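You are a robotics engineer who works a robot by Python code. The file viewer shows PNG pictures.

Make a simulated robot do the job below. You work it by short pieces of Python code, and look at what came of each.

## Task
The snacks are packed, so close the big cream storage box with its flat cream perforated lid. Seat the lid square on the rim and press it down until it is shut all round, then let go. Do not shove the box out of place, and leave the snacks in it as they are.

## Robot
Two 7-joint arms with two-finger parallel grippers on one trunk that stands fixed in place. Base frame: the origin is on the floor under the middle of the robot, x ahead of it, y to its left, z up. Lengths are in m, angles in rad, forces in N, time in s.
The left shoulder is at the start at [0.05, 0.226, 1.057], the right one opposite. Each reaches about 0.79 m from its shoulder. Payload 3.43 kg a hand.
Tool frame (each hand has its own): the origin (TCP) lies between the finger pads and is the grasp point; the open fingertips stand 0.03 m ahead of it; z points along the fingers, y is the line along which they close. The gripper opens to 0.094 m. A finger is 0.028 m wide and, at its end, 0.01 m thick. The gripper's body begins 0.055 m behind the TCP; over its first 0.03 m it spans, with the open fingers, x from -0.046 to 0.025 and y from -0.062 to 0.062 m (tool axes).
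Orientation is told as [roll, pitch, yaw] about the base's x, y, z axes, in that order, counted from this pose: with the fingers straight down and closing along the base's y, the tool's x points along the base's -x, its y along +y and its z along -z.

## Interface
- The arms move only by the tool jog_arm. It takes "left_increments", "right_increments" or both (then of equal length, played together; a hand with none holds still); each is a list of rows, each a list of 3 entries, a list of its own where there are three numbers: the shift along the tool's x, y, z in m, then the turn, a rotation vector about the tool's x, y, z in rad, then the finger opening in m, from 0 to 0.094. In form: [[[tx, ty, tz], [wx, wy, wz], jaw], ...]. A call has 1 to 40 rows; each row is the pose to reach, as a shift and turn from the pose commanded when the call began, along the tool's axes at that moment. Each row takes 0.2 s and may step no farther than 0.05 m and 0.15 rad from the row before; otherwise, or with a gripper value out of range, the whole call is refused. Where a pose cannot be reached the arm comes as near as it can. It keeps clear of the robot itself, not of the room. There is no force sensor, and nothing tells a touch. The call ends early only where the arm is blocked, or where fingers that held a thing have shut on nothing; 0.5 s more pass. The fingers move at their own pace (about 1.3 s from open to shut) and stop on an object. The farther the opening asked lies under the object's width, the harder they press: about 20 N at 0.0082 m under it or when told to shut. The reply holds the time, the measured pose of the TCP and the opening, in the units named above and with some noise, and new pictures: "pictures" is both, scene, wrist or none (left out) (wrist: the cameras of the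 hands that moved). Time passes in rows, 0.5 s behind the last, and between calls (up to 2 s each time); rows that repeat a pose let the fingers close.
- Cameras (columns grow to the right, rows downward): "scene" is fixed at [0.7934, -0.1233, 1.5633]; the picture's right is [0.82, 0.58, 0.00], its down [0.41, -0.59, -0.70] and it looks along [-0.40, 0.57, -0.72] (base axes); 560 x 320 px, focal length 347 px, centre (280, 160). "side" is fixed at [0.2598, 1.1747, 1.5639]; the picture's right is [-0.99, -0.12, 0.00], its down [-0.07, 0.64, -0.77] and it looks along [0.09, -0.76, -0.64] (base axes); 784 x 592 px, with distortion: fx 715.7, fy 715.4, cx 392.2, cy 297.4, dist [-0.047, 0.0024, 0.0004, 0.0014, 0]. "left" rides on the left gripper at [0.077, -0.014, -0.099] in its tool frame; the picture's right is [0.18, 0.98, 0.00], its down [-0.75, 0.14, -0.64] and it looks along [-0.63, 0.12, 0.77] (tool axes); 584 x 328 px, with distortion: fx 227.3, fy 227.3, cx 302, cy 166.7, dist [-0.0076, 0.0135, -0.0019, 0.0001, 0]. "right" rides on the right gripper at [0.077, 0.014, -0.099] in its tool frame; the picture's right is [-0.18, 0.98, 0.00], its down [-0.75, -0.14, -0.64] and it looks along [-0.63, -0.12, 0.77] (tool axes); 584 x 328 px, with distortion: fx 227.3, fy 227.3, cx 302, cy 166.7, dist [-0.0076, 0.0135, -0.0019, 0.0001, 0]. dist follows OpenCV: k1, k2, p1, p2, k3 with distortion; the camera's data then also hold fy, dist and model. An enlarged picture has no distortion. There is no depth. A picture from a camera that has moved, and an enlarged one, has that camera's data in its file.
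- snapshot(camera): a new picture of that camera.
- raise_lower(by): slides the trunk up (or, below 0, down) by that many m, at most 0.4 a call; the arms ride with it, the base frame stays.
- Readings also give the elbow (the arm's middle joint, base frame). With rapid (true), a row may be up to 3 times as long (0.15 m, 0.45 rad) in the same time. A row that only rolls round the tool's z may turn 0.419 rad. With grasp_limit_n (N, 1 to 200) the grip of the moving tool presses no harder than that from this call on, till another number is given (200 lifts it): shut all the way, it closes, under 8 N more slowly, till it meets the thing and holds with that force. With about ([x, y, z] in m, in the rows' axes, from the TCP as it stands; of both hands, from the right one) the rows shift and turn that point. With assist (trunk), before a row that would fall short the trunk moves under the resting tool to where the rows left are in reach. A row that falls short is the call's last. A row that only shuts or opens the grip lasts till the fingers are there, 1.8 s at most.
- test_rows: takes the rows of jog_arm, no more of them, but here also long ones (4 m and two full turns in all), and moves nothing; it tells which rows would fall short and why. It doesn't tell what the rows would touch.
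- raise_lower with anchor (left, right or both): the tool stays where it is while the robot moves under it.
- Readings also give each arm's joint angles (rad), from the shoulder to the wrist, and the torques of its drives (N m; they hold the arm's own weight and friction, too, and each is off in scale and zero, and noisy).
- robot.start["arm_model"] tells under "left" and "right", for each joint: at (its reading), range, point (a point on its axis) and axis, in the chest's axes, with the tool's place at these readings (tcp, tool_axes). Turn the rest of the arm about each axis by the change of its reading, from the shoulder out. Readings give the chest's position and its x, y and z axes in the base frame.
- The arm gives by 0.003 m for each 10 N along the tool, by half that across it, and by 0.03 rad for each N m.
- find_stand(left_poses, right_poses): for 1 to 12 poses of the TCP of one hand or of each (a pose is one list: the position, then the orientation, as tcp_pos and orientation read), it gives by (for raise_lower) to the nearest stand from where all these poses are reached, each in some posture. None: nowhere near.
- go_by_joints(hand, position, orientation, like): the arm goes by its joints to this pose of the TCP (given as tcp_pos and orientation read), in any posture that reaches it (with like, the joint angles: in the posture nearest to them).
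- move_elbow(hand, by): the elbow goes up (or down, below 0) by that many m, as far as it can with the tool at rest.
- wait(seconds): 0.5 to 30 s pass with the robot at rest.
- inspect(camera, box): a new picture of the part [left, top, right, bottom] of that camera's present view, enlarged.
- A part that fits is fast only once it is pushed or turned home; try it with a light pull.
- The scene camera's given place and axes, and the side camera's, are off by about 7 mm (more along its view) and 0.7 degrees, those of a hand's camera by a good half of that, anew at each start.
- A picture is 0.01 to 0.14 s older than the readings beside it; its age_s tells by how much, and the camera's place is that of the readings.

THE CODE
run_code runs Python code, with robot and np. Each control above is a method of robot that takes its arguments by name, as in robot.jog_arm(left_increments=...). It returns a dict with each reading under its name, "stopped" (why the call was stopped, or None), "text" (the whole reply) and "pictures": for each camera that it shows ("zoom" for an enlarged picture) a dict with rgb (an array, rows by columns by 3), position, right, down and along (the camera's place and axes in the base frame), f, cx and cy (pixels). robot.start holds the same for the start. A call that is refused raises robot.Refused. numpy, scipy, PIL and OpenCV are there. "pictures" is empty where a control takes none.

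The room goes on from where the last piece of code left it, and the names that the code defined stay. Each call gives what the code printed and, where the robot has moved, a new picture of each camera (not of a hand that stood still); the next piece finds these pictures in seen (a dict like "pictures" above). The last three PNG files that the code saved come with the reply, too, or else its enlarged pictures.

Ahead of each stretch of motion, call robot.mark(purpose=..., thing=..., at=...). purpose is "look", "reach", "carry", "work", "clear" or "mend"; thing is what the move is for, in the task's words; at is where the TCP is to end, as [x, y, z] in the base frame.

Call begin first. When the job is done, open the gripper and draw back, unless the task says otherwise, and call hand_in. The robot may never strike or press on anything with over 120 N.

Request:
begin()

```text
The code runs in /workdir/runs/start0.
clock: 0.0
left_tcp_pos: [0.329, 0.3736, 1.0335]
left_orientation: [0.001, 0.0, 0.0]
left_opening: 0.0938
left_joint angles: [0.028, 1.995, 0.283, 1.998, 2.086, -1.656, 0.506]
left_joint torques: [7.99, 11.73, 6.08, -2.97, 0.05, 0.07, -0.01]
left_elbow: [0.0653, 0.5027, 1.1883]
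right_tcp_pos: [0.4085, 0.0326, 1.0397]
right_orientation: [0.0, -0.002, -0.001]
right_opening: 0.0942
right_joint angles: [1.751, 0.093, -1.225, 1.454, -1.424, 1.948, -1.721]
right_joint torques: [12.64, 1.21, 5.66, -0.68, -0.09, -0.06, -0.14]
right_elbow: [0.3479, -0.2354, 1.1225]
trunk travel left (down, up): [-0.085, 0.182]
chest position: [-0.0008, 0.0001, 1.0577]
chest axes: [[1.0, 0.0, 0.0], [0.0, 1.0, 0.0], [0.0, 0.0, 1.0]]
at 0 s; pictures: scene, right, left, side
```

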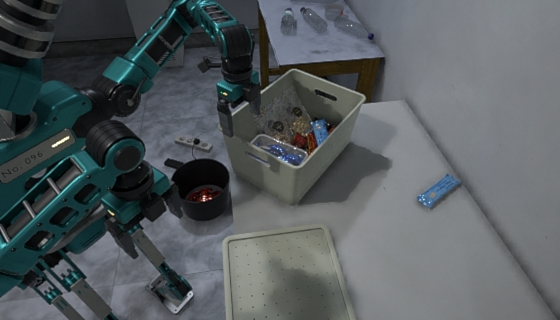

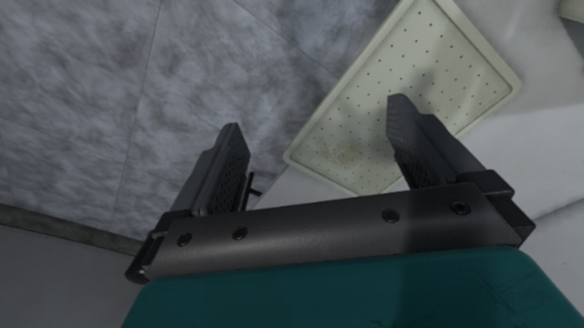

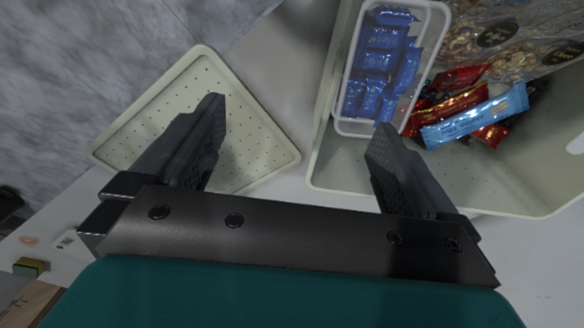

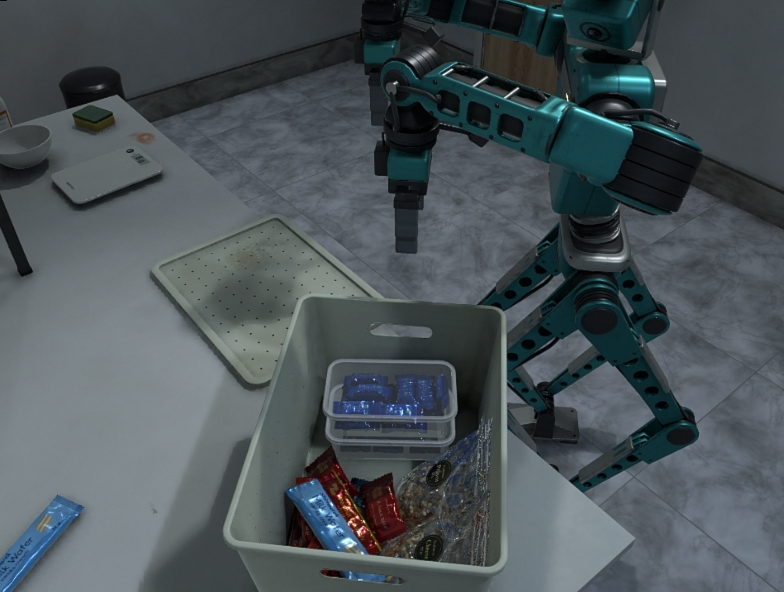

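```python
print(robot.start.keys())
for k,v in robot.start['pictures'].items():
    print(k,{a:(b if a!='rgb' else b.shape) for a,b in v.items()})
print(robot.start['arm_model'])
from PIL import Image
for k,v in robot.start['pictures'].items():
    Image.fromarray(v['rgb']).save(f's0_{k}.jpg')
r=robot.inspect(camera='scene',box=[200,200,380,320])
r2=robot.inspect(camera='side',box=[130,190,410,400])
r3=robot.inspect(camera='scene',box=[200,50,390,210])
print(r['text'])
```

```text
dict_keys(['stopped', 'text', 'clock', 'left_tcp_pos', 'left_orientation', 'left_opening', 'left_joint angles', 'left_joint torques', 'left_elbow', 'right_tcp_pos', 'right_orientation', 'right_opening', 'right_joint angles', 'right_joint torques', 'right_elbow', 'trunk travel left (down, up)', 'chest position', 'chest axes', 'pictures', 'arm_model'])
scene {'position': array([ 0.7934, -0.1233,  1.5633]), 'right': array([0.8176, 0.5757, 0.    ]), 'down': array([ 0.4137, -0.5875, -0.6955]), 'along': array([-0.4004,  0.5687, -0.7185]), 'f': 346.6, 'cx': 280.0, 'cy': 160.0, 'age_s': 0.026, 'rgb': (320, 560, 3)}
right {'position': array([0.3321, 0.0452, 1.1388]), 'right': array([1.848e-01, 9.828e-01, 9.000e-04]), 'down': array([ 0.7536, -0.1423,  0.6417]), 'along': array([ 0.6308, -0.118 , -0.7669]), 'f': 227.3, 'cx': 302.0, 'cy': 166.7, 'fy': 227.3, 'dist': array([-0.0076,  0.0135, -0.0019,  0.0001,  0.    ]), 'model': 'radial', 'age_s': 0.055, 'rgb': (328, 584, 3)}
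left {'position': array([0.2529, 0.3583, 1.1329]), 'right': array([-1.858e-01,  9.826e-01, -2.000e-04]), 'down': array([0.753 , 0.1427, 0.6424]), 'along': array([ 0.6312,  0.1192, -0.7664]), 'f': 227.3, 'cx': 302.0, 'cy': 166.7, 'fy': 227.3, 'dist': array([-0.0076,  0.0135, -0.0019,  0.0001,  0.    ]), 'model': 'radial', 'age_s': 0.028, 'rgb': (328, 584, 3)}
side {'position': array([0.2598, 1.1747, 1.5639]), 'right': array([-0.9933, -0.1152,  0.    ]), 'down': array([-0.0742,  0.6397, -0.765 ]), 'along': array([ 0.0881, -0.7599, -0.644 ]), 'f': 715.7, 'cx': 392.2, 'cy': 297.4, 'fy': 715.4, 'dist': array([-0.047 ,  0.0024,  0.0004,  0.0014,  0.    ]), 'model': 'radial', 'age_s': 0.026, 'rgb': (592, 784, 3)}
{'left': {'at': [0.0281, 1.99491, 0.28309, 1.9991, 2.08619, -1.65597, 0.50632], 'range': [[-1.15192, 2.96706], [-0.40143, 2.56563], [-2.56563, 2.56563], [0.03491, 2.51327], [-2.86234, 2.86234], [-2.00713, 2.00713], [-3.00197, 3.00197]], 'point': [[0.05, 0.1612, 0.0], [0.05, 0.2256, 0.0], [0.0489, 0.3087, 0.0375], [0.0655, 0.5002, 0.1306], [0.1552, 0.4704, 0.1484], [0.3294, 0.3738, 0.1655], [0.3294, 0.3738, 0.1105]], 'axis': [[0.0, -1.0, 0.0], [0.9996, 0.0, 0.0281], [0.0116, -0.9114, -0.4113], [0.3039, 0.3951, -0.8669], [-0.8714, 0.4831, -0.0852], [-0.4849, -0.8746, -0.0001], [-0.0001, 0.0, 1.0]], 'slides': [False, False, False, False, False, False, False], 'tcp': [0.3295, 0.3738, -0.0245], 'tool_axes': [[-1.0, -0.0001, -0.0001], [-0.0001, 1.0, 0.0], [0.0001, 0.0, -1.0]]}, 'right': {'at': [1.75074, 0.09268, -1.22505, 1.45351, -1.42384, 1.94709, -1.72142], 'range': [[-1.15192, 2.96706], [-0.40143, 2.56563], [-2.56563, 2.56563], [0.03491, 2.51327], [-2.86234, 2.86234], [-2.00713, 2.00713], [-3.00197, 3.00197]], 'point': [[0.05, -0.1612, 0.0], [0.05, -0.2256, 0.0], [0.1393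, -0.2341, 0.0162], [0.3481, -0.235, 0.0611], [0.3806, -0.1525, 0.0984], [0.4085, 0.0313, 0.1719], [0.4085, 0.0313, 0.1169]], 'axis': [[0.0, -1.0, 0.0], [0.1789, 0.0, -0.9839], [0.9796, -0.0925, 0.1781], [-0.1992, -0.3375, 0.92], [0.1395, 0.9195, 0.3675], [-0.9887, 0.15, 0.0001], [-0.0001, 0.0001, -1.0]], 'slides': [False, False, False, False, False, False, False], 'tcp': [0.4085, 0.0313, -0.0181], 'tool_axes': [[-1.0, 0.0, 0.0001], [0.0, 1.0, 0.0001], [-0.0001, 0.0001, -1.0]]}}
2.67 times; it has an f, cx and cy of its own
at 0 s; pictures: 002_zoom.png, 003_zoom.png, 004_zoom.png
```

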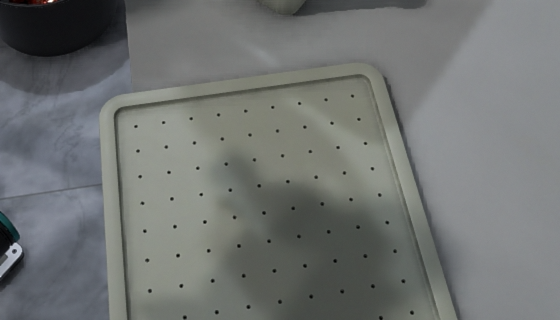

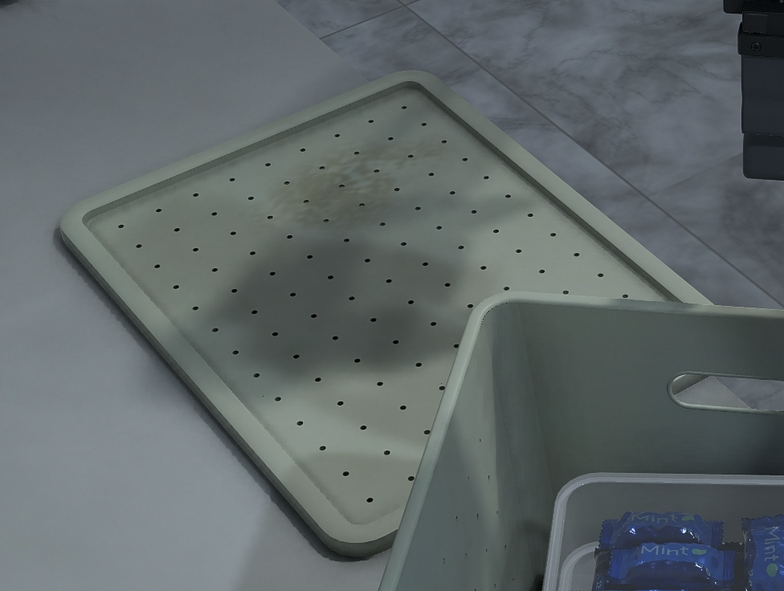

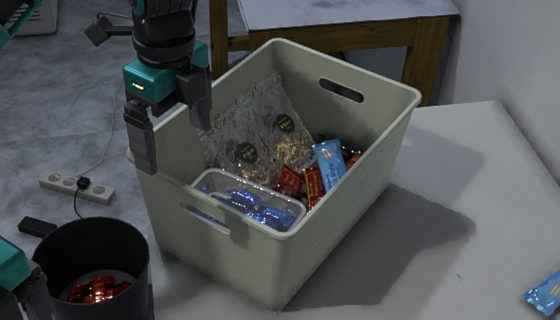

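```python
import cv2
from PIL import Image, ImageDraw
from scipy.spatial.transform import Rotation as Rot
P0=robot.start['pictures']
def ray(c,uv):
    u,v=uv
    if 'dist' in c and c['dist'] is not None:
        K=np.array([[c['f'],0,c['cx']],[0,c.get('fy',c['f']),c['cy']],[0,0,1]])
        x,y=cv2.undistortPoints(np.array([[[u,v]]],float),K,np.array(c['dist'])).ravel()
    else:
        x=(u-c['cx'])/c['f'];y=(v-c['cy'])/c.get('fy',c['f'])
    d=x*np.array(c['right'])+y*np.array(c['down'])+np.array(c['along'])
    return np.array(c['position']),d/np.linalg.norm(d)
def proj(c,P):
    P=np.atleast_2d(P).astype(float)-c['position']
    Q=np.stack([P@c['right'],P@c['down'],P@c['along']],1)
    K=np.array([[c['f'],0,c['cx']],[0,c.get('fy',c['f']),c['cy']],[0,0,1]])
    d=np.array(c['dist']) if c.get('dist') is not None else np.zeros(5)
    return cv2.projectPoints(Q,np.zeros(3),np.zeros(3),K,d)[0].reshape(-1,2)
def onz(c,uv,z):
    o,d=ray(c,uv);return o+d*(z-o[2])/d[2]
def tri(obs):
    A=np.zeros((3,3));b=np.zeros(3);rs=[ray(c,uv) for c,uv in obs]
    for o,d in rs:
        M=np.eye(3)-np.outer(d,d);A+=M;b+=M@o
    p=np.linalg.solve(A,b)
    return p,[round(float(np.linalg.norm(np.cross(p-o,d))),4) for o,d in rs]
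def zoom(cam,box): return robot.inspect(camera=cam,box=box)['pictures']['zoom']
def save(c,name,s=1):
    im=Image.fromarray(c['rgb'] if isinstance(c,dict) else c)
    if s!=1: im=im.resize((int(im.width*s),int(im.height*s)),Image.LANCZOS)
    im.save(name)
np.set_printoptions(precision=4,suppress=True)
Zsl=r['pictures']['zoom'];Zdl=r2['pictures']['zoom'];Zsb=r3['pictures']['zoom']
print({a:b for a,b in Zsl.items() if a!='rgb'})
Zrl=zoom('right',[260,0,560,210]); Zll=zoom('left',[70,30,330,220]); Zdb=zoom('side',[200,275,540,592])
save(Zrl,'a.png',2);save(Zll,'b.png',2);save(Zdb,'c.png',1.5)
```

```text
{'position': array([ 0.7934, -0.1233,  1.5633]), 'right': array([0.8176, 0.5757, 0.    ]), 'down': array([ 0.4137, -0.5875, -0.6955]), 'along': array([-0.4004,  0.5687, -0.7185]), 'f': 924.1, 'cx': 253.3, 'cy': -106.7, 'age_s': 0.026}
at 0 s; pictures: a.png, b.png, c.png
```

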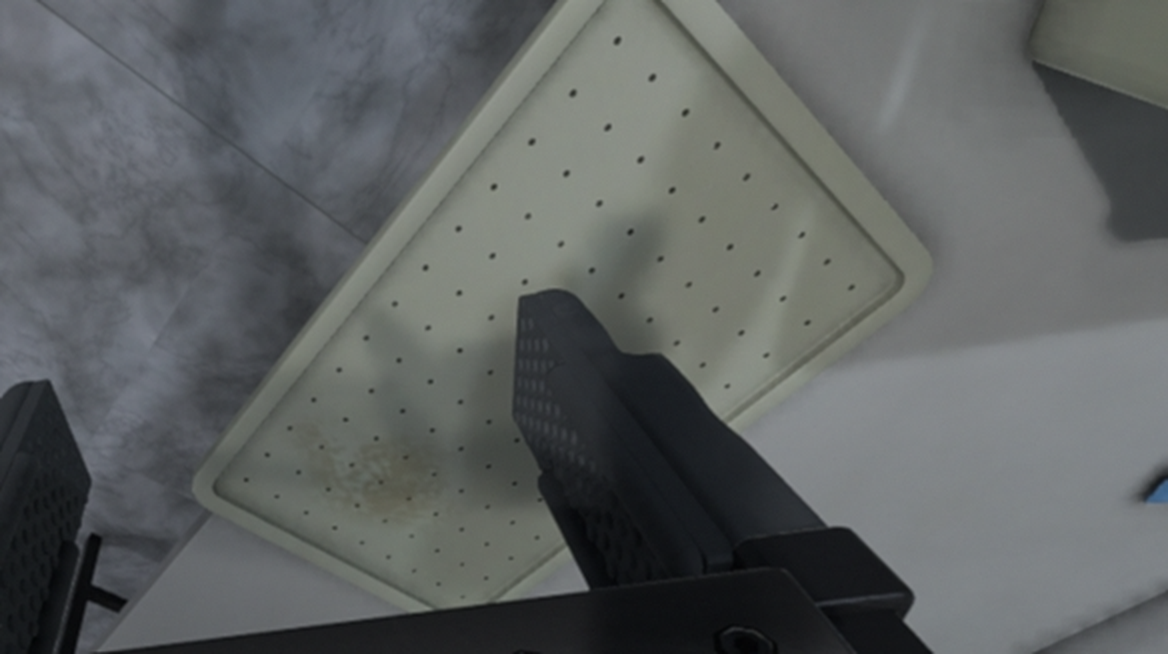

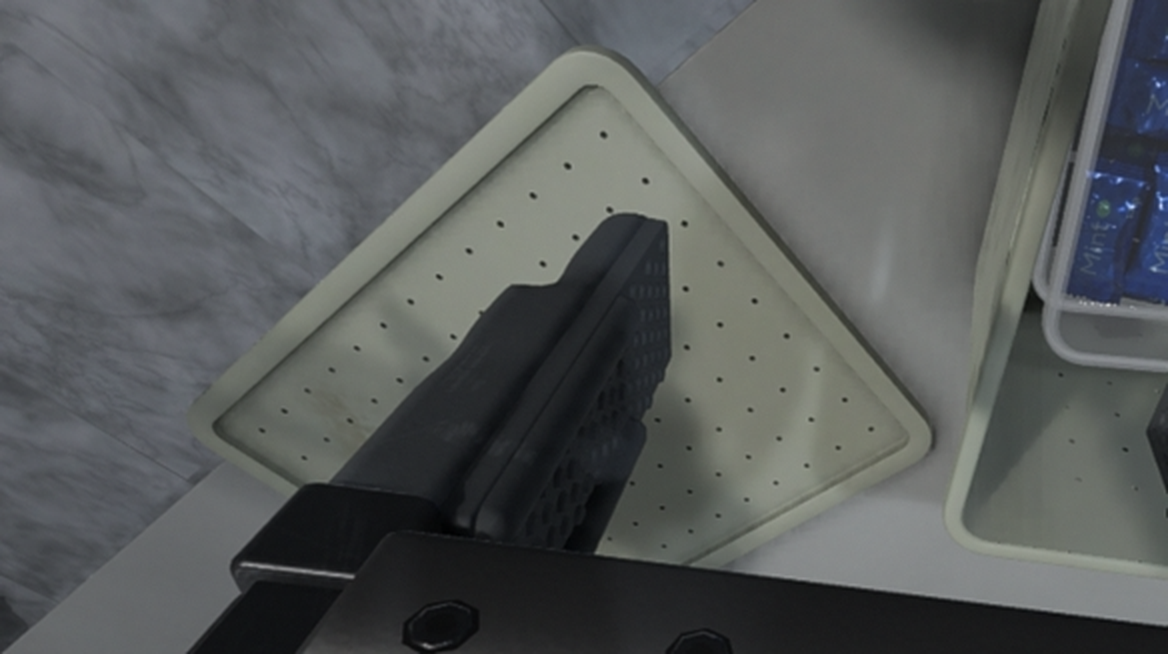

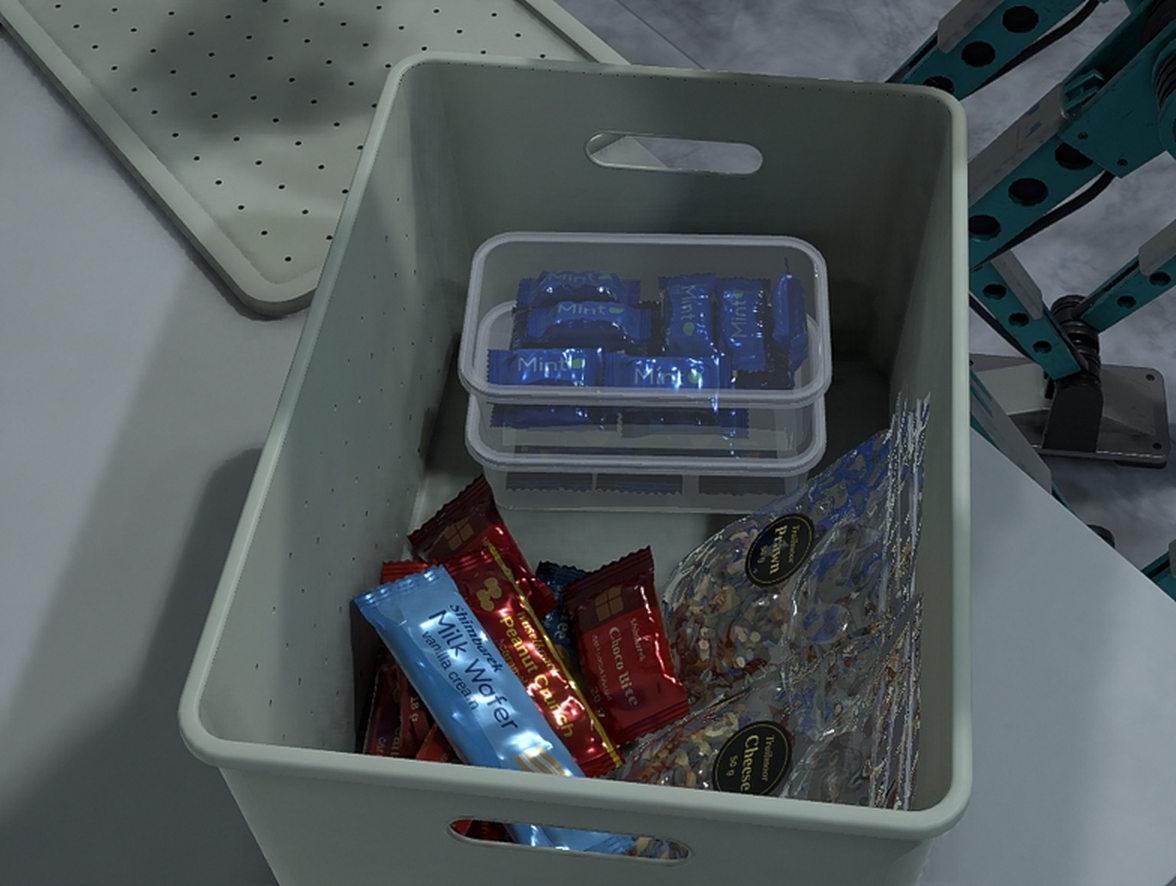

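```python
h=lambda u,v,s:((u+.5)/s-.5,(v+.5)/s-.5)
A_=tri([(Zrl,h(617,41,2)),(Zsl,(136,126)),(Zll,h(603,134,2))])
B_=tri([(Zrl,h(852,287,2)),(Zsl,(352,96)),(Zll,h(871,429,2)),(Zdl,(370,500))])
D_=tri([(Zrl,h(246,480,2)),(Zll,h(262,430,2)),(Zdl,(404,107))])
C_=tri([(Zrl,h(463,597,2)),(Zdl,(121,226))])
for p in (A_,B_,C_,D_):print(p)
print(np.linalg.norm(A_[0]-B_[0])/8,np.linalg.norm(A_[0]-D_[0])/12)
def dots(c,thr=14):
    g=cv2.cvtColor(c['rgb'],cv2.COLOR_RGB2GRAY).astype(np.float32)
    bg=cv2.medianBlur(g.astype(np.uint8),9).astype(np.float32)
    d=cv2.GaussianBlur(bg-g,(0,0),0.7)
    n,lab,st,cen=cv2.connectedComponentsWithStats((d>thr).astype(np.uint8))
    out=[]
    for i in range(1,n):
        x,y,w,hh,a=st[i]
        if w<=9 and hh<=9:
            y0,y1,x0,x1=max(y-1,0),y+hh+1,max(x-1,0),x+w+1
            ww=np.clip(d[y0:y1,x0:x1]-thr*.4,0,None);yy,xx=np.mgrid[y0:y0+ww.shape[0],x0:x0+ww.shape[1]]
            out.append(((xx*ww).sum()/ww.sum(),(yy*ww).sum()/ww.sum()))
    return np.array(out)
ij=np.array([(i,j) for i in range(9) for j in range(13)],float)
def match(c,seed,thr=12,tol=2.0):
    D=dots(c,thr)
    H,_=cv2.findHomography(np.array([s[0] for s in seed],float),np.array([s[1] for s in seed],float))
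    for t in (4,3,tol,1.2):
        q=cv2.perspectiveTransform(ij[None],H)[0]
        dd=np.linalg.norm(q[:,None]-D[None],axis=2);k=dd.argmin(1);ok=dd.min(1)<t
        H,_=cv2.findHomography(ij[ok],D[k[ok]])
    q=cv2.perspectiveTransform(ij[ok][None],H)[0]
    print(ok.sum(),np.abs(q-D[k[ok]]).mean())
    return ij[ok],D[k[ok]]
M={}
M['right']=(Zrl,)+match(Zrl,[((0,0),h(617,41,2)),((8,0),h(852,287,2)),((0,12),h(246,480,2)),((8,12),h(463,597,2))],8)
M['left']=(Zll,)+match(Zll,[((0,0),h(603,134,2)),((8,0),h(871,429,2)),((0,12),h(262,430,2)),((8,5),h(718,516,2))],8)
M['side']=(Zdl,)+match(Zdl,[((0,12),(404,107)),((8,0),(370,500)),((8,12),(121,226)),((0,2),(626,296))],10)
M['scene']=(Zsl,)+match(Zsl,[((0,0),(136,126)),((8,0),(352,96)),((0,6),(150,291)),((8,7),(403,281))],10)
```

```text
(array([0.4102, 0.2136, 0.7093]), [0.0044, 0.0043, 0.0002])
(array([0.5723, 0.3746, 0.7089]), [0.005, 0.0058, 0.002, 0.0013])
(array([0.8063, 0.1419, 0.7135]), [0.0032, 0.0032])
(array([ 0.6436, -0.0185,  0.7182]), [0.0029, 0.0019, 0.0033])
0.028558261936452112 0.027442681897957875
96 0.053510737273735155
60 0.04653091340863931
95 0.04361387859821931
73 0.03494279173512959
at 0 s; pictures: none, as the robot has not moved
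```

```python
from scipy.optimize import least_squares
def adj(c,d):
    c=dict(c);Rm=np.stack([c['right'],c['down'],c['along']],1)
    U,_,Vt=np.linalg.svd(Rm);Rm=U@Vt
    R2=Rm@Rot.from_rotvec(d[3:]).as_matrix()
    c['position']=np.array(c['position'])+Rm@d[:3];c['right'],c['down'],c['along']=R2.T
    return c
names=['scene','side','left','right']
sig={'scene':np.array([.004,.004,.007,.007,.007,.007]),'side':np.array([.004,.004,.007,.007,.007,.007]),'left':np.array([.0025,.0025,.004,.0045,.0045,.0045]),'right':np.array([.0025,.0025,.004,.0045,.0045,.0045])}
def grid(p,I):
    x,y,z,yaw,a,b=p
    u=np.array([np.cos(yaw),np.sin(yaw),0]);v=np.array([np.sin(yaw),-np.cos(yaw),0])
    return np.array([x,y,z])+np.outer((I[:,0]-4)*a,u)+np.outer((I[:,1]-6)*b,v)
def res(x):
    out=[]
    for k,n in enumerate(names):
        d=x[6+6*k:12+6*k];c,I,uv=M[n]
        out+= [((proj(adj(c,d),grid(x[:6],I))-uv)/.3).ravel(),d/sig[n]]
    return np.concatenate(out)
s=least_squares(res,np.r_[.608,.178,.712,.78,.0285,.0275,np.zeros(24)],x_scale=.01)
print(s.x[:6],s.cost);print(s.x[6:].reshape(4,6));print(np.sqrt(np.diag(np.linalg.inv(s.jac.T@s.jac)))[:6])
L=s.x[:6];CD={n:s.x[6+6*k:12+6*k] for k,n in enumerate(names)}
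Zsb=zoom('scene',[205,60,385,180]);Zlb=zoom('left',[290,0,584,230]); Zsb2=zoom('scene',[215,120,365,215])
save(Zsb,'a.png',2.5);save(Zlb,'b.png',2.5);save(Zsb2,'c.png',2.5)
```

```text
[0.6116 0.1782 0.707  0.7842 0.0287 0.0282] 23.30394637919985
[[ 0.0021 -0.0009  0.0069  0.0036  0.0001 -0.0109]
 [-0.0001 -0.0006  0.0005 -0.0065 -0.001   0.0067]
 [ 0.0014  0.0011  0.0034  0.0045  0.0035  0.0014]
 [-0.0029 -0.0005 -0.003  -0.0049 -0.0018  0.0022]]
[0.0022 0.0018 0.0029 0.0022 0.0001 0.0001]
at 0 s; pictures: a.png, b.png, c.png
```

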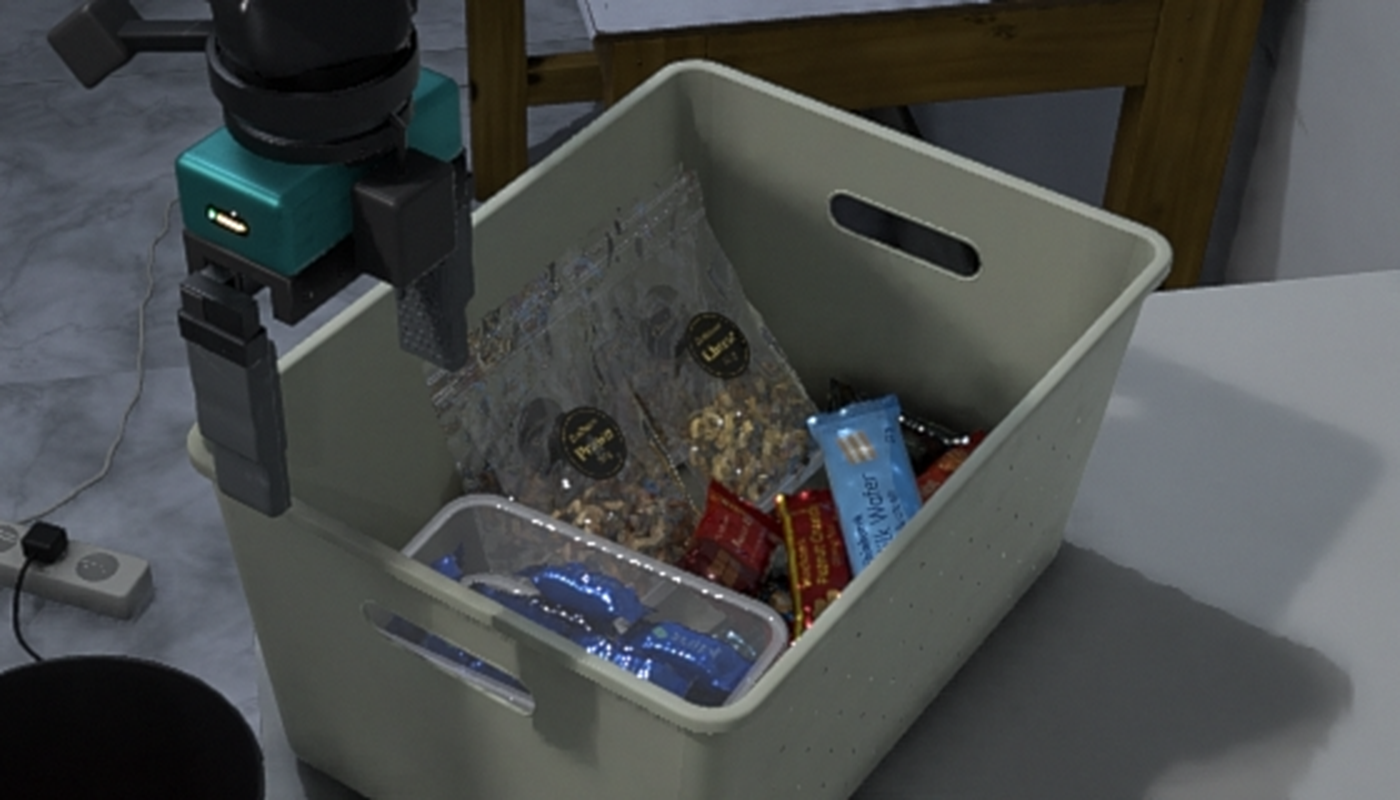

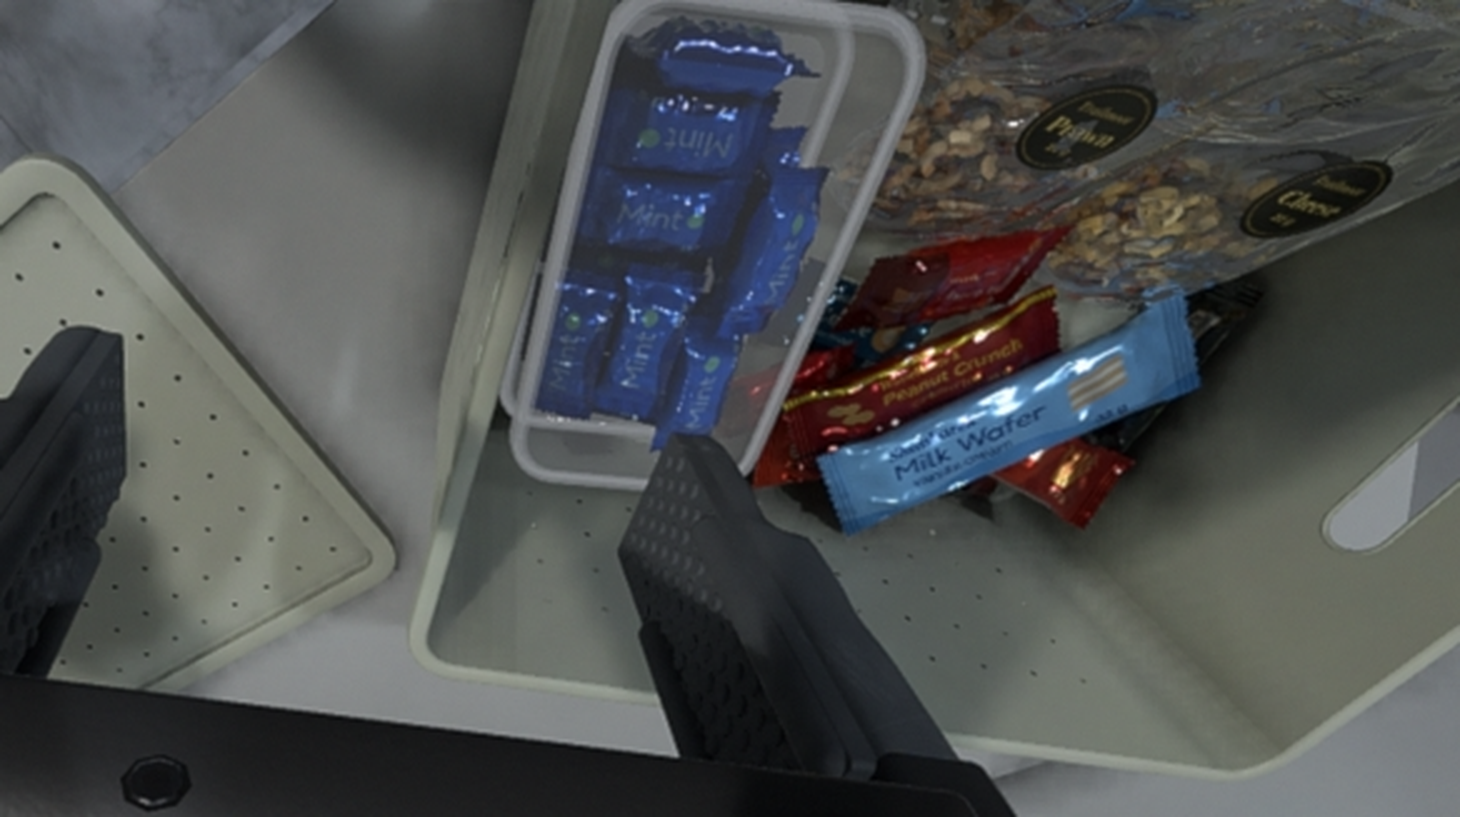

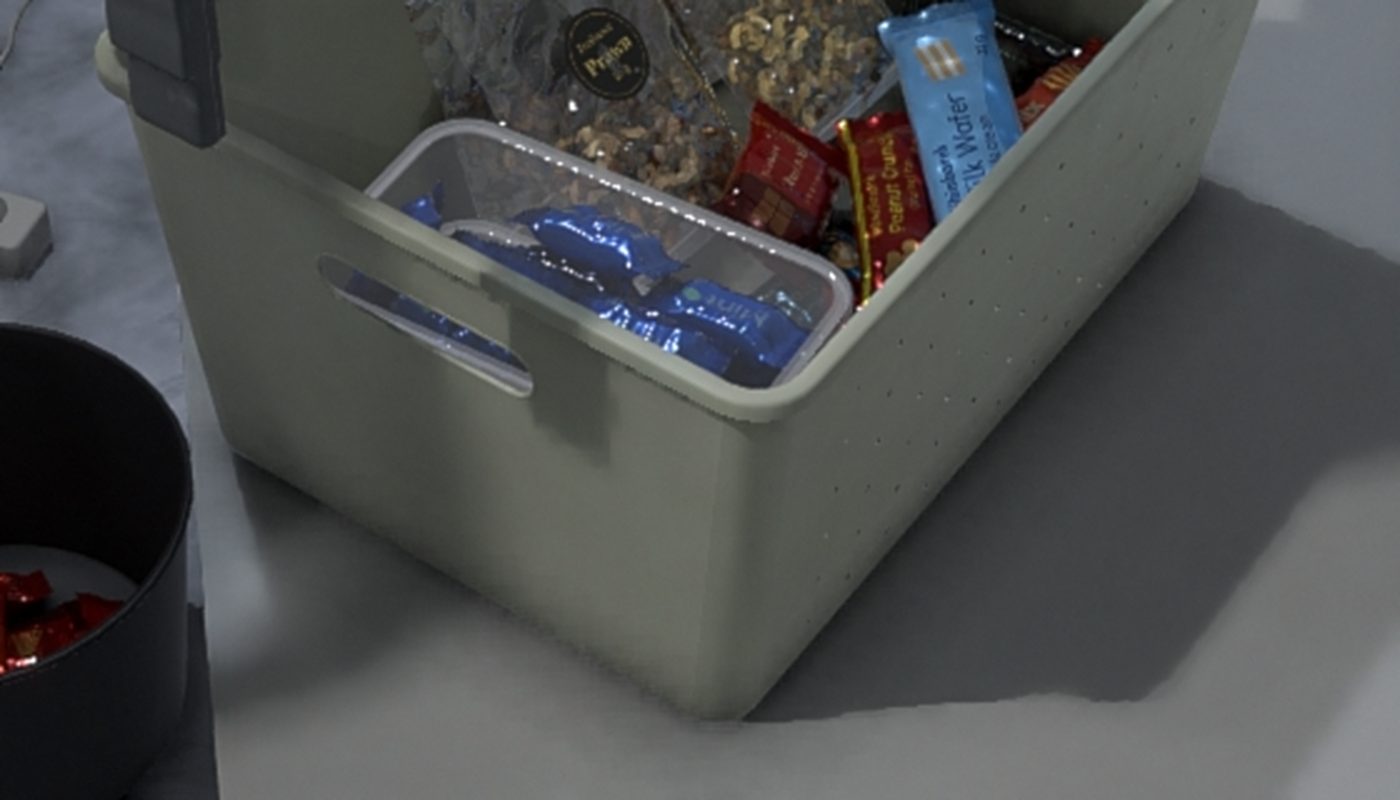

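```python
cs=adj(Zsb,CD['scene']);cd=adj(Zdb,CD['side']);cl=adj(Zlb,CD['left'])
# rim-corner mid points
k1=tri([(cs,h(710,716,2.5)),(cd,h(406,62,1.5)),(cl,h(425,660,2.5))])
k2=tri([(cs,h(1162,250,2.5)),(cd,h(196,736,1.5)),(cl,h(1250,774,2.5))])
k3=tri([(cs,h(695,65,2.5)),(cd,h(950,810,1.5))])
k4=tri([(cs,h(195,450,2.5)),(cd,h(950,98,1.5))])
for k in (k1,k2,k3,k4):print(k)
print('labels',tri([(cs,h(718,344,2.5)),(cd,h(752,760,1.5)),(cl,h(1316,199,2.5))]),tri([(cs,h(593,442,2.5)),(cd,h(780,549,1.5)),(cl,h(1086,127,2.5))]))
def topview(c,z,cen,yaw,w,hh,res=0.0004):
    u=np.array([np.cos(yaw),np.sin(yaw),0]);v=np.array([np.sin(yaw),-np.cos(yaw),0])
    nx,ny=int(w/res),int(hh/res)
    X,Y=np.meshgrid((np.arange(nx)-nx/2)*res,(np.arange(ny)-ny/2)*res)
    P=np.array([cen[0],cen[1],z])+X.reshape(-1,1)*u+Y.reshape(-1,1)*v
    q=proj(c,P).reshape(ny,nx,2).astype(np.float32)
    return cv2.remap(c['rgb'],q[...,0],q[...,1],cv2.INTER_CUBIC)
ims=[topview(adj(M[n][0],CD[n]),L[2]+.005,L[:2],L[3],.36,.46,.0005) for n in names]
save(np.hstack(ims[:2]),'a.png');save(np.hstack(ims[2:]),'b.png')
```

```text
(array([0.4749, 0.413 , 0.9005]), [0.0034, 0.0025, 0.0013])
(array([0.4769, 0.7996, 0.8996]), [0.0009, 0.0012, 0.0014])
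(array([0.2002, 0.8012, 0.9013]), [0.0018, 0.0018])
(array([0.1985, 0.4123, 0.8988]), [0.0012, 0.0012])
labels (array([0.2716, 0.7262, 0.7938]), [0.0007, 0.0004, 0.0009]) (array([0.2664, 0.6193, 0.7956]), [0.0004, 0.0004, 0.0008])
at 0 s; pictures: a.png, b.png
```

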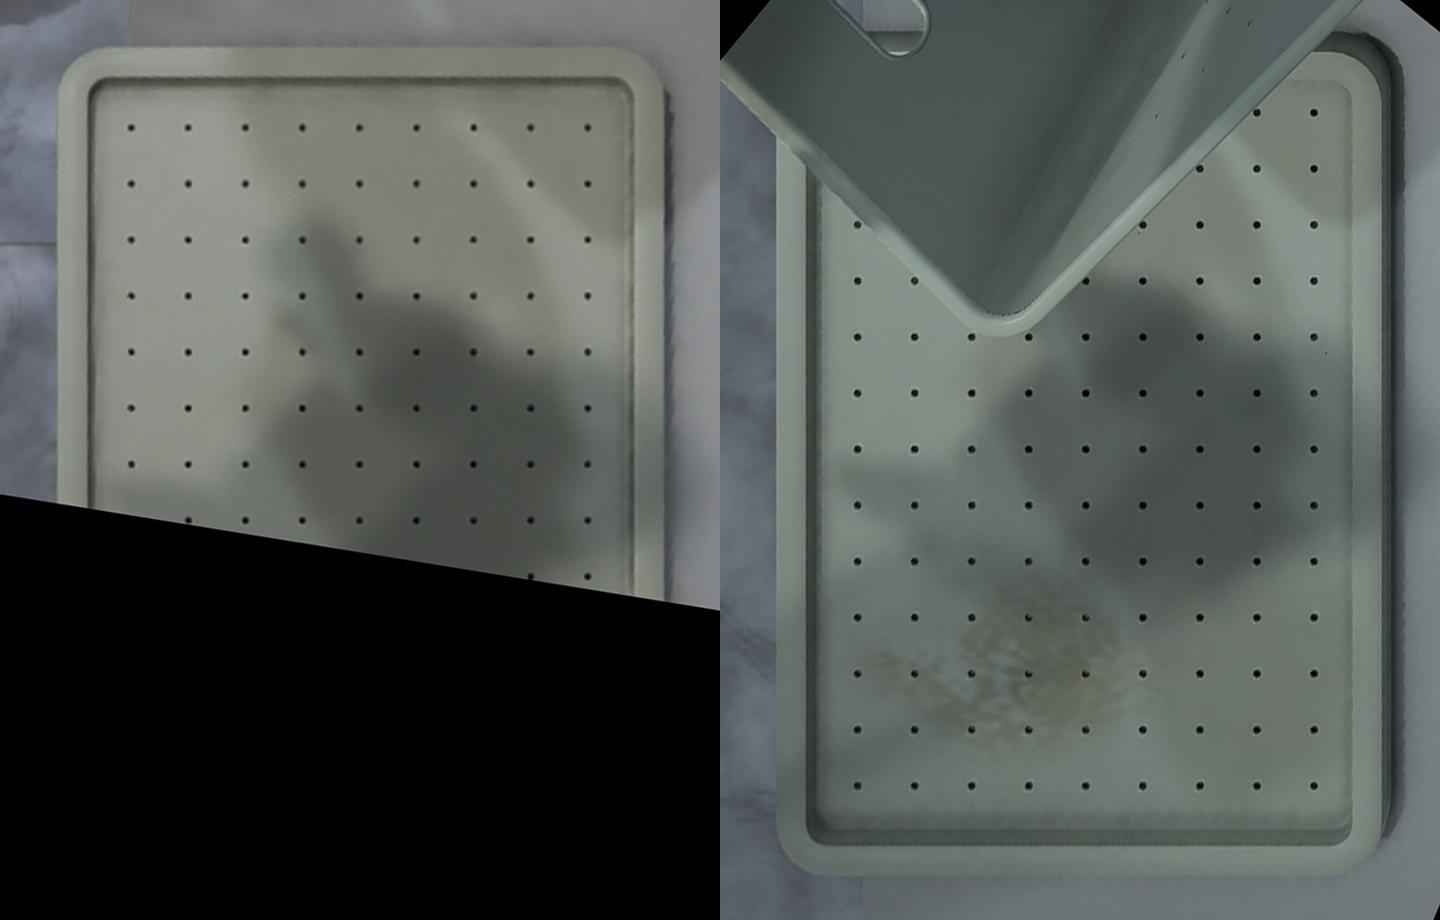

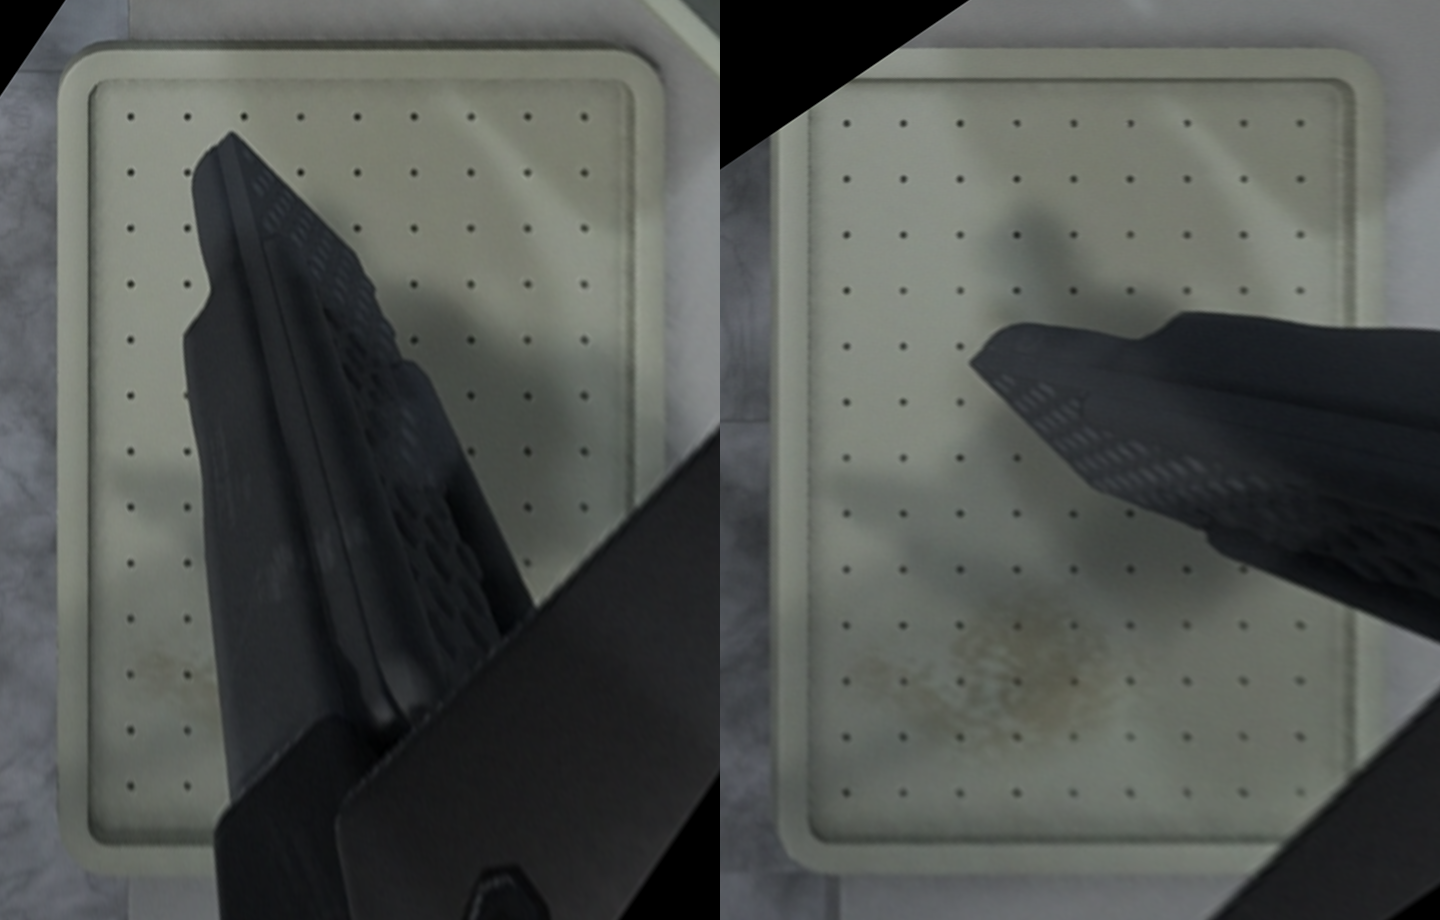

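```python
AM=robot.start['arm_model']
def fk(q,hand='left',chest=np.array([0,0,1.0577]),full=False):
    m=AM[hand];R=np.eye(3);t=np.zeros(3);pts=[];axs=[]
    for i in range(7):
        a=np.array(m['axis'][i]);a=a/np.linalg.norm(a);p=np.array(m['point'][i])
        pts.append(R@p+t+chest);axs.append(R@a)
        Ri=Rot.from_rotvec(a*(q[i]-m['at'][i])).as_matrix()
        t=t+R@(p-Ri@p);R=R@Ri
    P=R@np.array(m['tcp'])+t+chest;RR=R@np.array(m['tool_axes']).T
    return (P,RR,np.array(pts),np.array(axs)) if full else (P,RR)
R0=np.diag([-1.,1,-1])
def o2R(o): return Rot.from_euler('xyz',o).as_matrix()@R0
def R2o(R): return Rot.from_matrix(R@R0.T).as_euler('xyz')
def Rside(yaw,pitch=0,ydown=True):
    z=np.array([np.cos(yaw)*np.cos(pitch),np.sin(yaw)*np.cos(pitch),-np.sin(pitch)])
    x=np.array([np.sin(yaw),-np.cos(yaw),0])*(1 if ydown else -1)
    return np.stack([x,np.cross(z,x),z],1)
def ik(P,R,q0,hand='left',chest=np.array([0,0,1.0577]),w=0.003):
    rg=np.array(AM[hand]['range'])
    def f(q):
        p,r=fk(q,hand,chest);return np.r_[p-P,.3*Rot.from_matrix(r@R.T).as_rotvec(),w*(q-q0)]
    s=least_squares(f,np.clip(q0,rg[:,0]+.02,rg[:,1]-.02),bounds=(rg[:,0]+.01,rg[:,1]-.01))
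    return s.x,np.linalg.norm(s.fun[:6])
uL=np.array([np.cos(L[3]),np.sin(L[3]),0])
G=L[:3]-uL*0.152;G[2]=.706
T=np.array([.186,.607,.925])
print(G)
rng=np.random.default_rng(0);rg=np.array(AM['left']['range'])
for yd in (True,False):
    print('ydown',yd,Rside(L[3],0,yd)[:,1])
    print(robot.find_stand(left_poses=[list(G)+list(R2o(Rside(L[3],0,yd))),list(T)+list(R2o(Rside(0,0,yd))),list(T-[.06,0,0])+list(R2o(Rside(0,0,yd)))])['text'])
    for nm,P,R in (('G',G,Rside(L[3],0,yd)),('T',T,Rside(0,0,yd))):
        for k in range(10):
            q,e=ik(P,R,rng.uniform(rg[:,0],rg[:,1]) if k else np.array(AM['left']['at']),w=.001)
            if e<1e-3: print(nm,q.round(2),'elbow',fk(q,full=True)[2][3].round(2),'margin',np.minimum(q-rg[:,0],rg[:,1]-q).min().round(2))
```

```text
[0.504  0.0709 0.706 ]
ydown True [ 0. -0. -1.]
by: None
G [ 0.78 -0.11 -1.65  0.9   2.65  1.94  0.47] elbow [0.26 0.17 0.84] margin 0.07
G [ 0.27 -0.39 -0.46  0.9  -1.83 -1.4  -2.9 ] elbow [0.14 0.1  0.8 ] margin 0.01
G [ 0.27 -0.39 -0.46  0.9  -1.83 -1.4  -2.9 ] elbow [0.14 0.1  0.8 ] margin 0.01
G [ 0.27 -0.39 -0.46  0.9  -1.83 -1.4  -2.9 ] elbow [0.14 0.1  0.8 ] margin 0.01
G [ 0.27 -0.39 -0.46  0.9  -1.83 -1.4  -2.9 ] elbow [0.14 0.1  0.8 ] margin 0.01
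G [ 0.28 -0.38 -0.49  0.9  -1.8  -1.42 -2.9 ] elbow [0.14 0.1  0.79] margin 0.02
G [ 0.45 -0.19 -0.97  0.9  -1.27 -1.67 -2.89] elbow [0.19 0.15 0.8 ] margin 0.11
G [ 0.7  -0.11 -1.5   0.9  -0.67 -1.9  -2.73] elbow [0.24 0.17 0.83] margin 0.11
T [-0.42  0.34  1.55  1.78  1.93 -1.34  0.5 ] elbow [-0.06  0.35  0.8 ] margin 0.67
T [-1.14  0.46  1.25  1.78  2.77 -0.83 -0.04] elbow [-0.19  0.38  0.94] margin 0.01
T [ 1.63  2.56 -2.    1.78  0.25  0.81  2.61] elbow [-0.19  0.41  1.04] margin 0.01
T [ 1.6   2.55 -2.    1.78 -2.85 -0.82 -0.56] elbow [-0.19  0.41  1.04] margin 0.01
T [2.96 1.05 1.48 1.78 1.61 1.84 1.89] elbow [0.07 0.5  1.19] margin 0.01
T [2.96 1.05 1.48 1.78 1.61 1.84 1.89] elbow [0.07 0.5  1.19] margin 0.01
T [-0.5   2.08 -1.52  1.78 -1.4  -2.   -1.24] elbow [0.11 0.5  1.17] margin 0.01
ydown False [0. 0. 1.]
by: 0.0
G [ 1.17 -0.33 -2.56  0.9   0.66 -1.9   0.96] elbow [0.3  0.12 0.93] margin 0.01
G [ 0.27 -0.39 -0.46  0.9   1.31  1.4  -2.9 ] elbow [0.14 0.1  0.8 ] margin 0.01
G [ 0.27 -0.39 -0.46  0.9  -1.83 -1.4   0.25] elbow [0.14 0.1  0.8 ] margin 0.01
T [ 1.21  2.39 -2.05  1.78  0.8   1.   -0.94] elbow [-0.15  0.45  1.12] margin 0.17
T [ 0.26  0.43  1.85  1.78 -1.74  2.    0.57] elbow [0.11 0.37 0.8 ] margin 0.01
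T [-0.95  0.41  1.32  1.78 -0.65  0.93  0.17] elbow [-0.17  0.36  0.9 ] margin 0.2
T [-0.48  0.34  1.53  1.78 -1.16  1.29  0.48] elbow [-0.08  0.35  0.81] margin 0.67
T [ 0.39  2.15 -1.9   1.78 -1.78 -1.52  1.91] elbow [-0.01  0.49  1.2 ] margin 0.41
T [ 2.64  1.06  1.62  1.78 -1.4  -2.    1.91] elbow [0.11 0.5  1.17] margin 0.01
T [ 2.64  1.06  1.62  1.78  1.74  2.   -1.24] elbow [0.11 0.5  1.17] margin 0.01
at 0 s; pictures: scene, side
```

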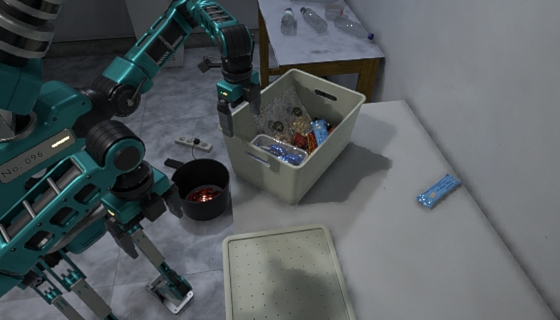

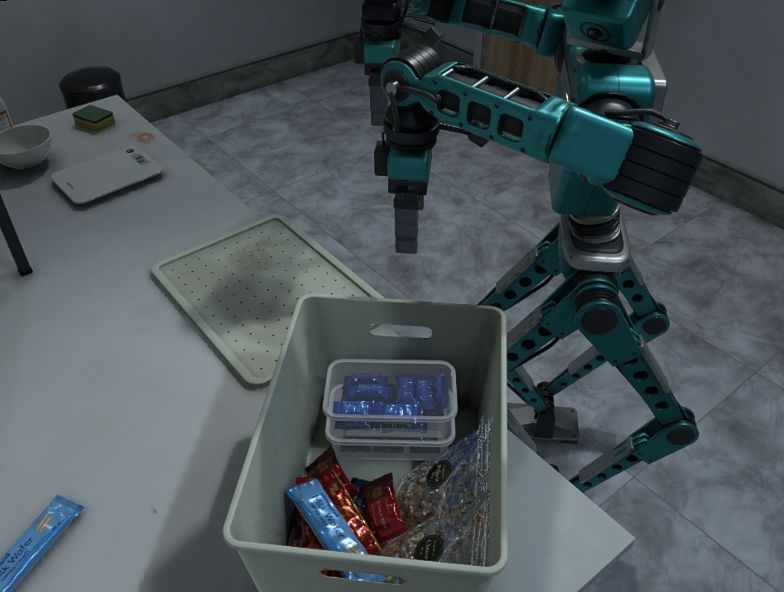

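```python
BC=np.array([.338,.607])
ims=[topview(c,.900,BC,0,.36,.46,.0005) for c in (cs,cd,cl)]
save(np.hstack(ims[:2]),'a.png');save(ims[2],'b.png')
def rows_from(P0_,R0_,poses,jaws):
    return [[list(map(float,R0_.T@(P-P0_))),list(map(float,Rot.from_matrix(R0_.T@R).as_rotvec())),float(j)] for (P,R),j in zip(poses,jaws)]
def slerp(Ra,Rb,t): return Ra@Rot.from_rotvec(Rot.from_matrix(Ra.T@Rb).as_rotvec()*t).as_matrix()
PL=np.array(robot.start['left_tcp_pos']);RL=o2R(robot.start['left_orientation'])
PR=np.array(robot.start['right_tcp_pos']);RR=o2R(robot.start['right_orientation'])
RG=Rside(L[3],0,False);PG0=G-uL*.055
N=18
ts=np.arange(1,N+1)/N
lp=[(PL+(PG0-PL)*t,slerp(RL,RG,t)) for t in ts]
rp=[(PR+np.array([0,-.28,0])*min(1,t*2),RR) for t in ts]
t=robot.test_rows(left_increments=rows_from(PL,RL,lp,[.06]*N),right_increments=rows_from(PR,RR,rp,[.094]*N))
print({k:v for k,v in t.items() if k!='pictures'})
```

```text
{'stopped': None, 'text': 'left hand would fall short: row 9, 10, 11, 12, 13, 14, 15, 16, 17, 18 (row 9: joint 1, 2 at its end (1 is at the shoulder); short by 0.025 m and 0.087 rad; another posture of the arm reaches the last pose; with assist the robot looks for a place from which the rows are in reach)', 'left hand would fall short': 'row 9, 10, 11, 12, 13, 14, 15, 16, 17, 18 (row 9: joint 1, 2 at its end (1 is at the shoulder); short by 0.025 m and 0.087 rad; another posture of the arm reaches the last pose; with assist the robot looks for a place from which the rows are in reach)'}
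at 0 s; pictures: scene, side, a.png, b.png
```

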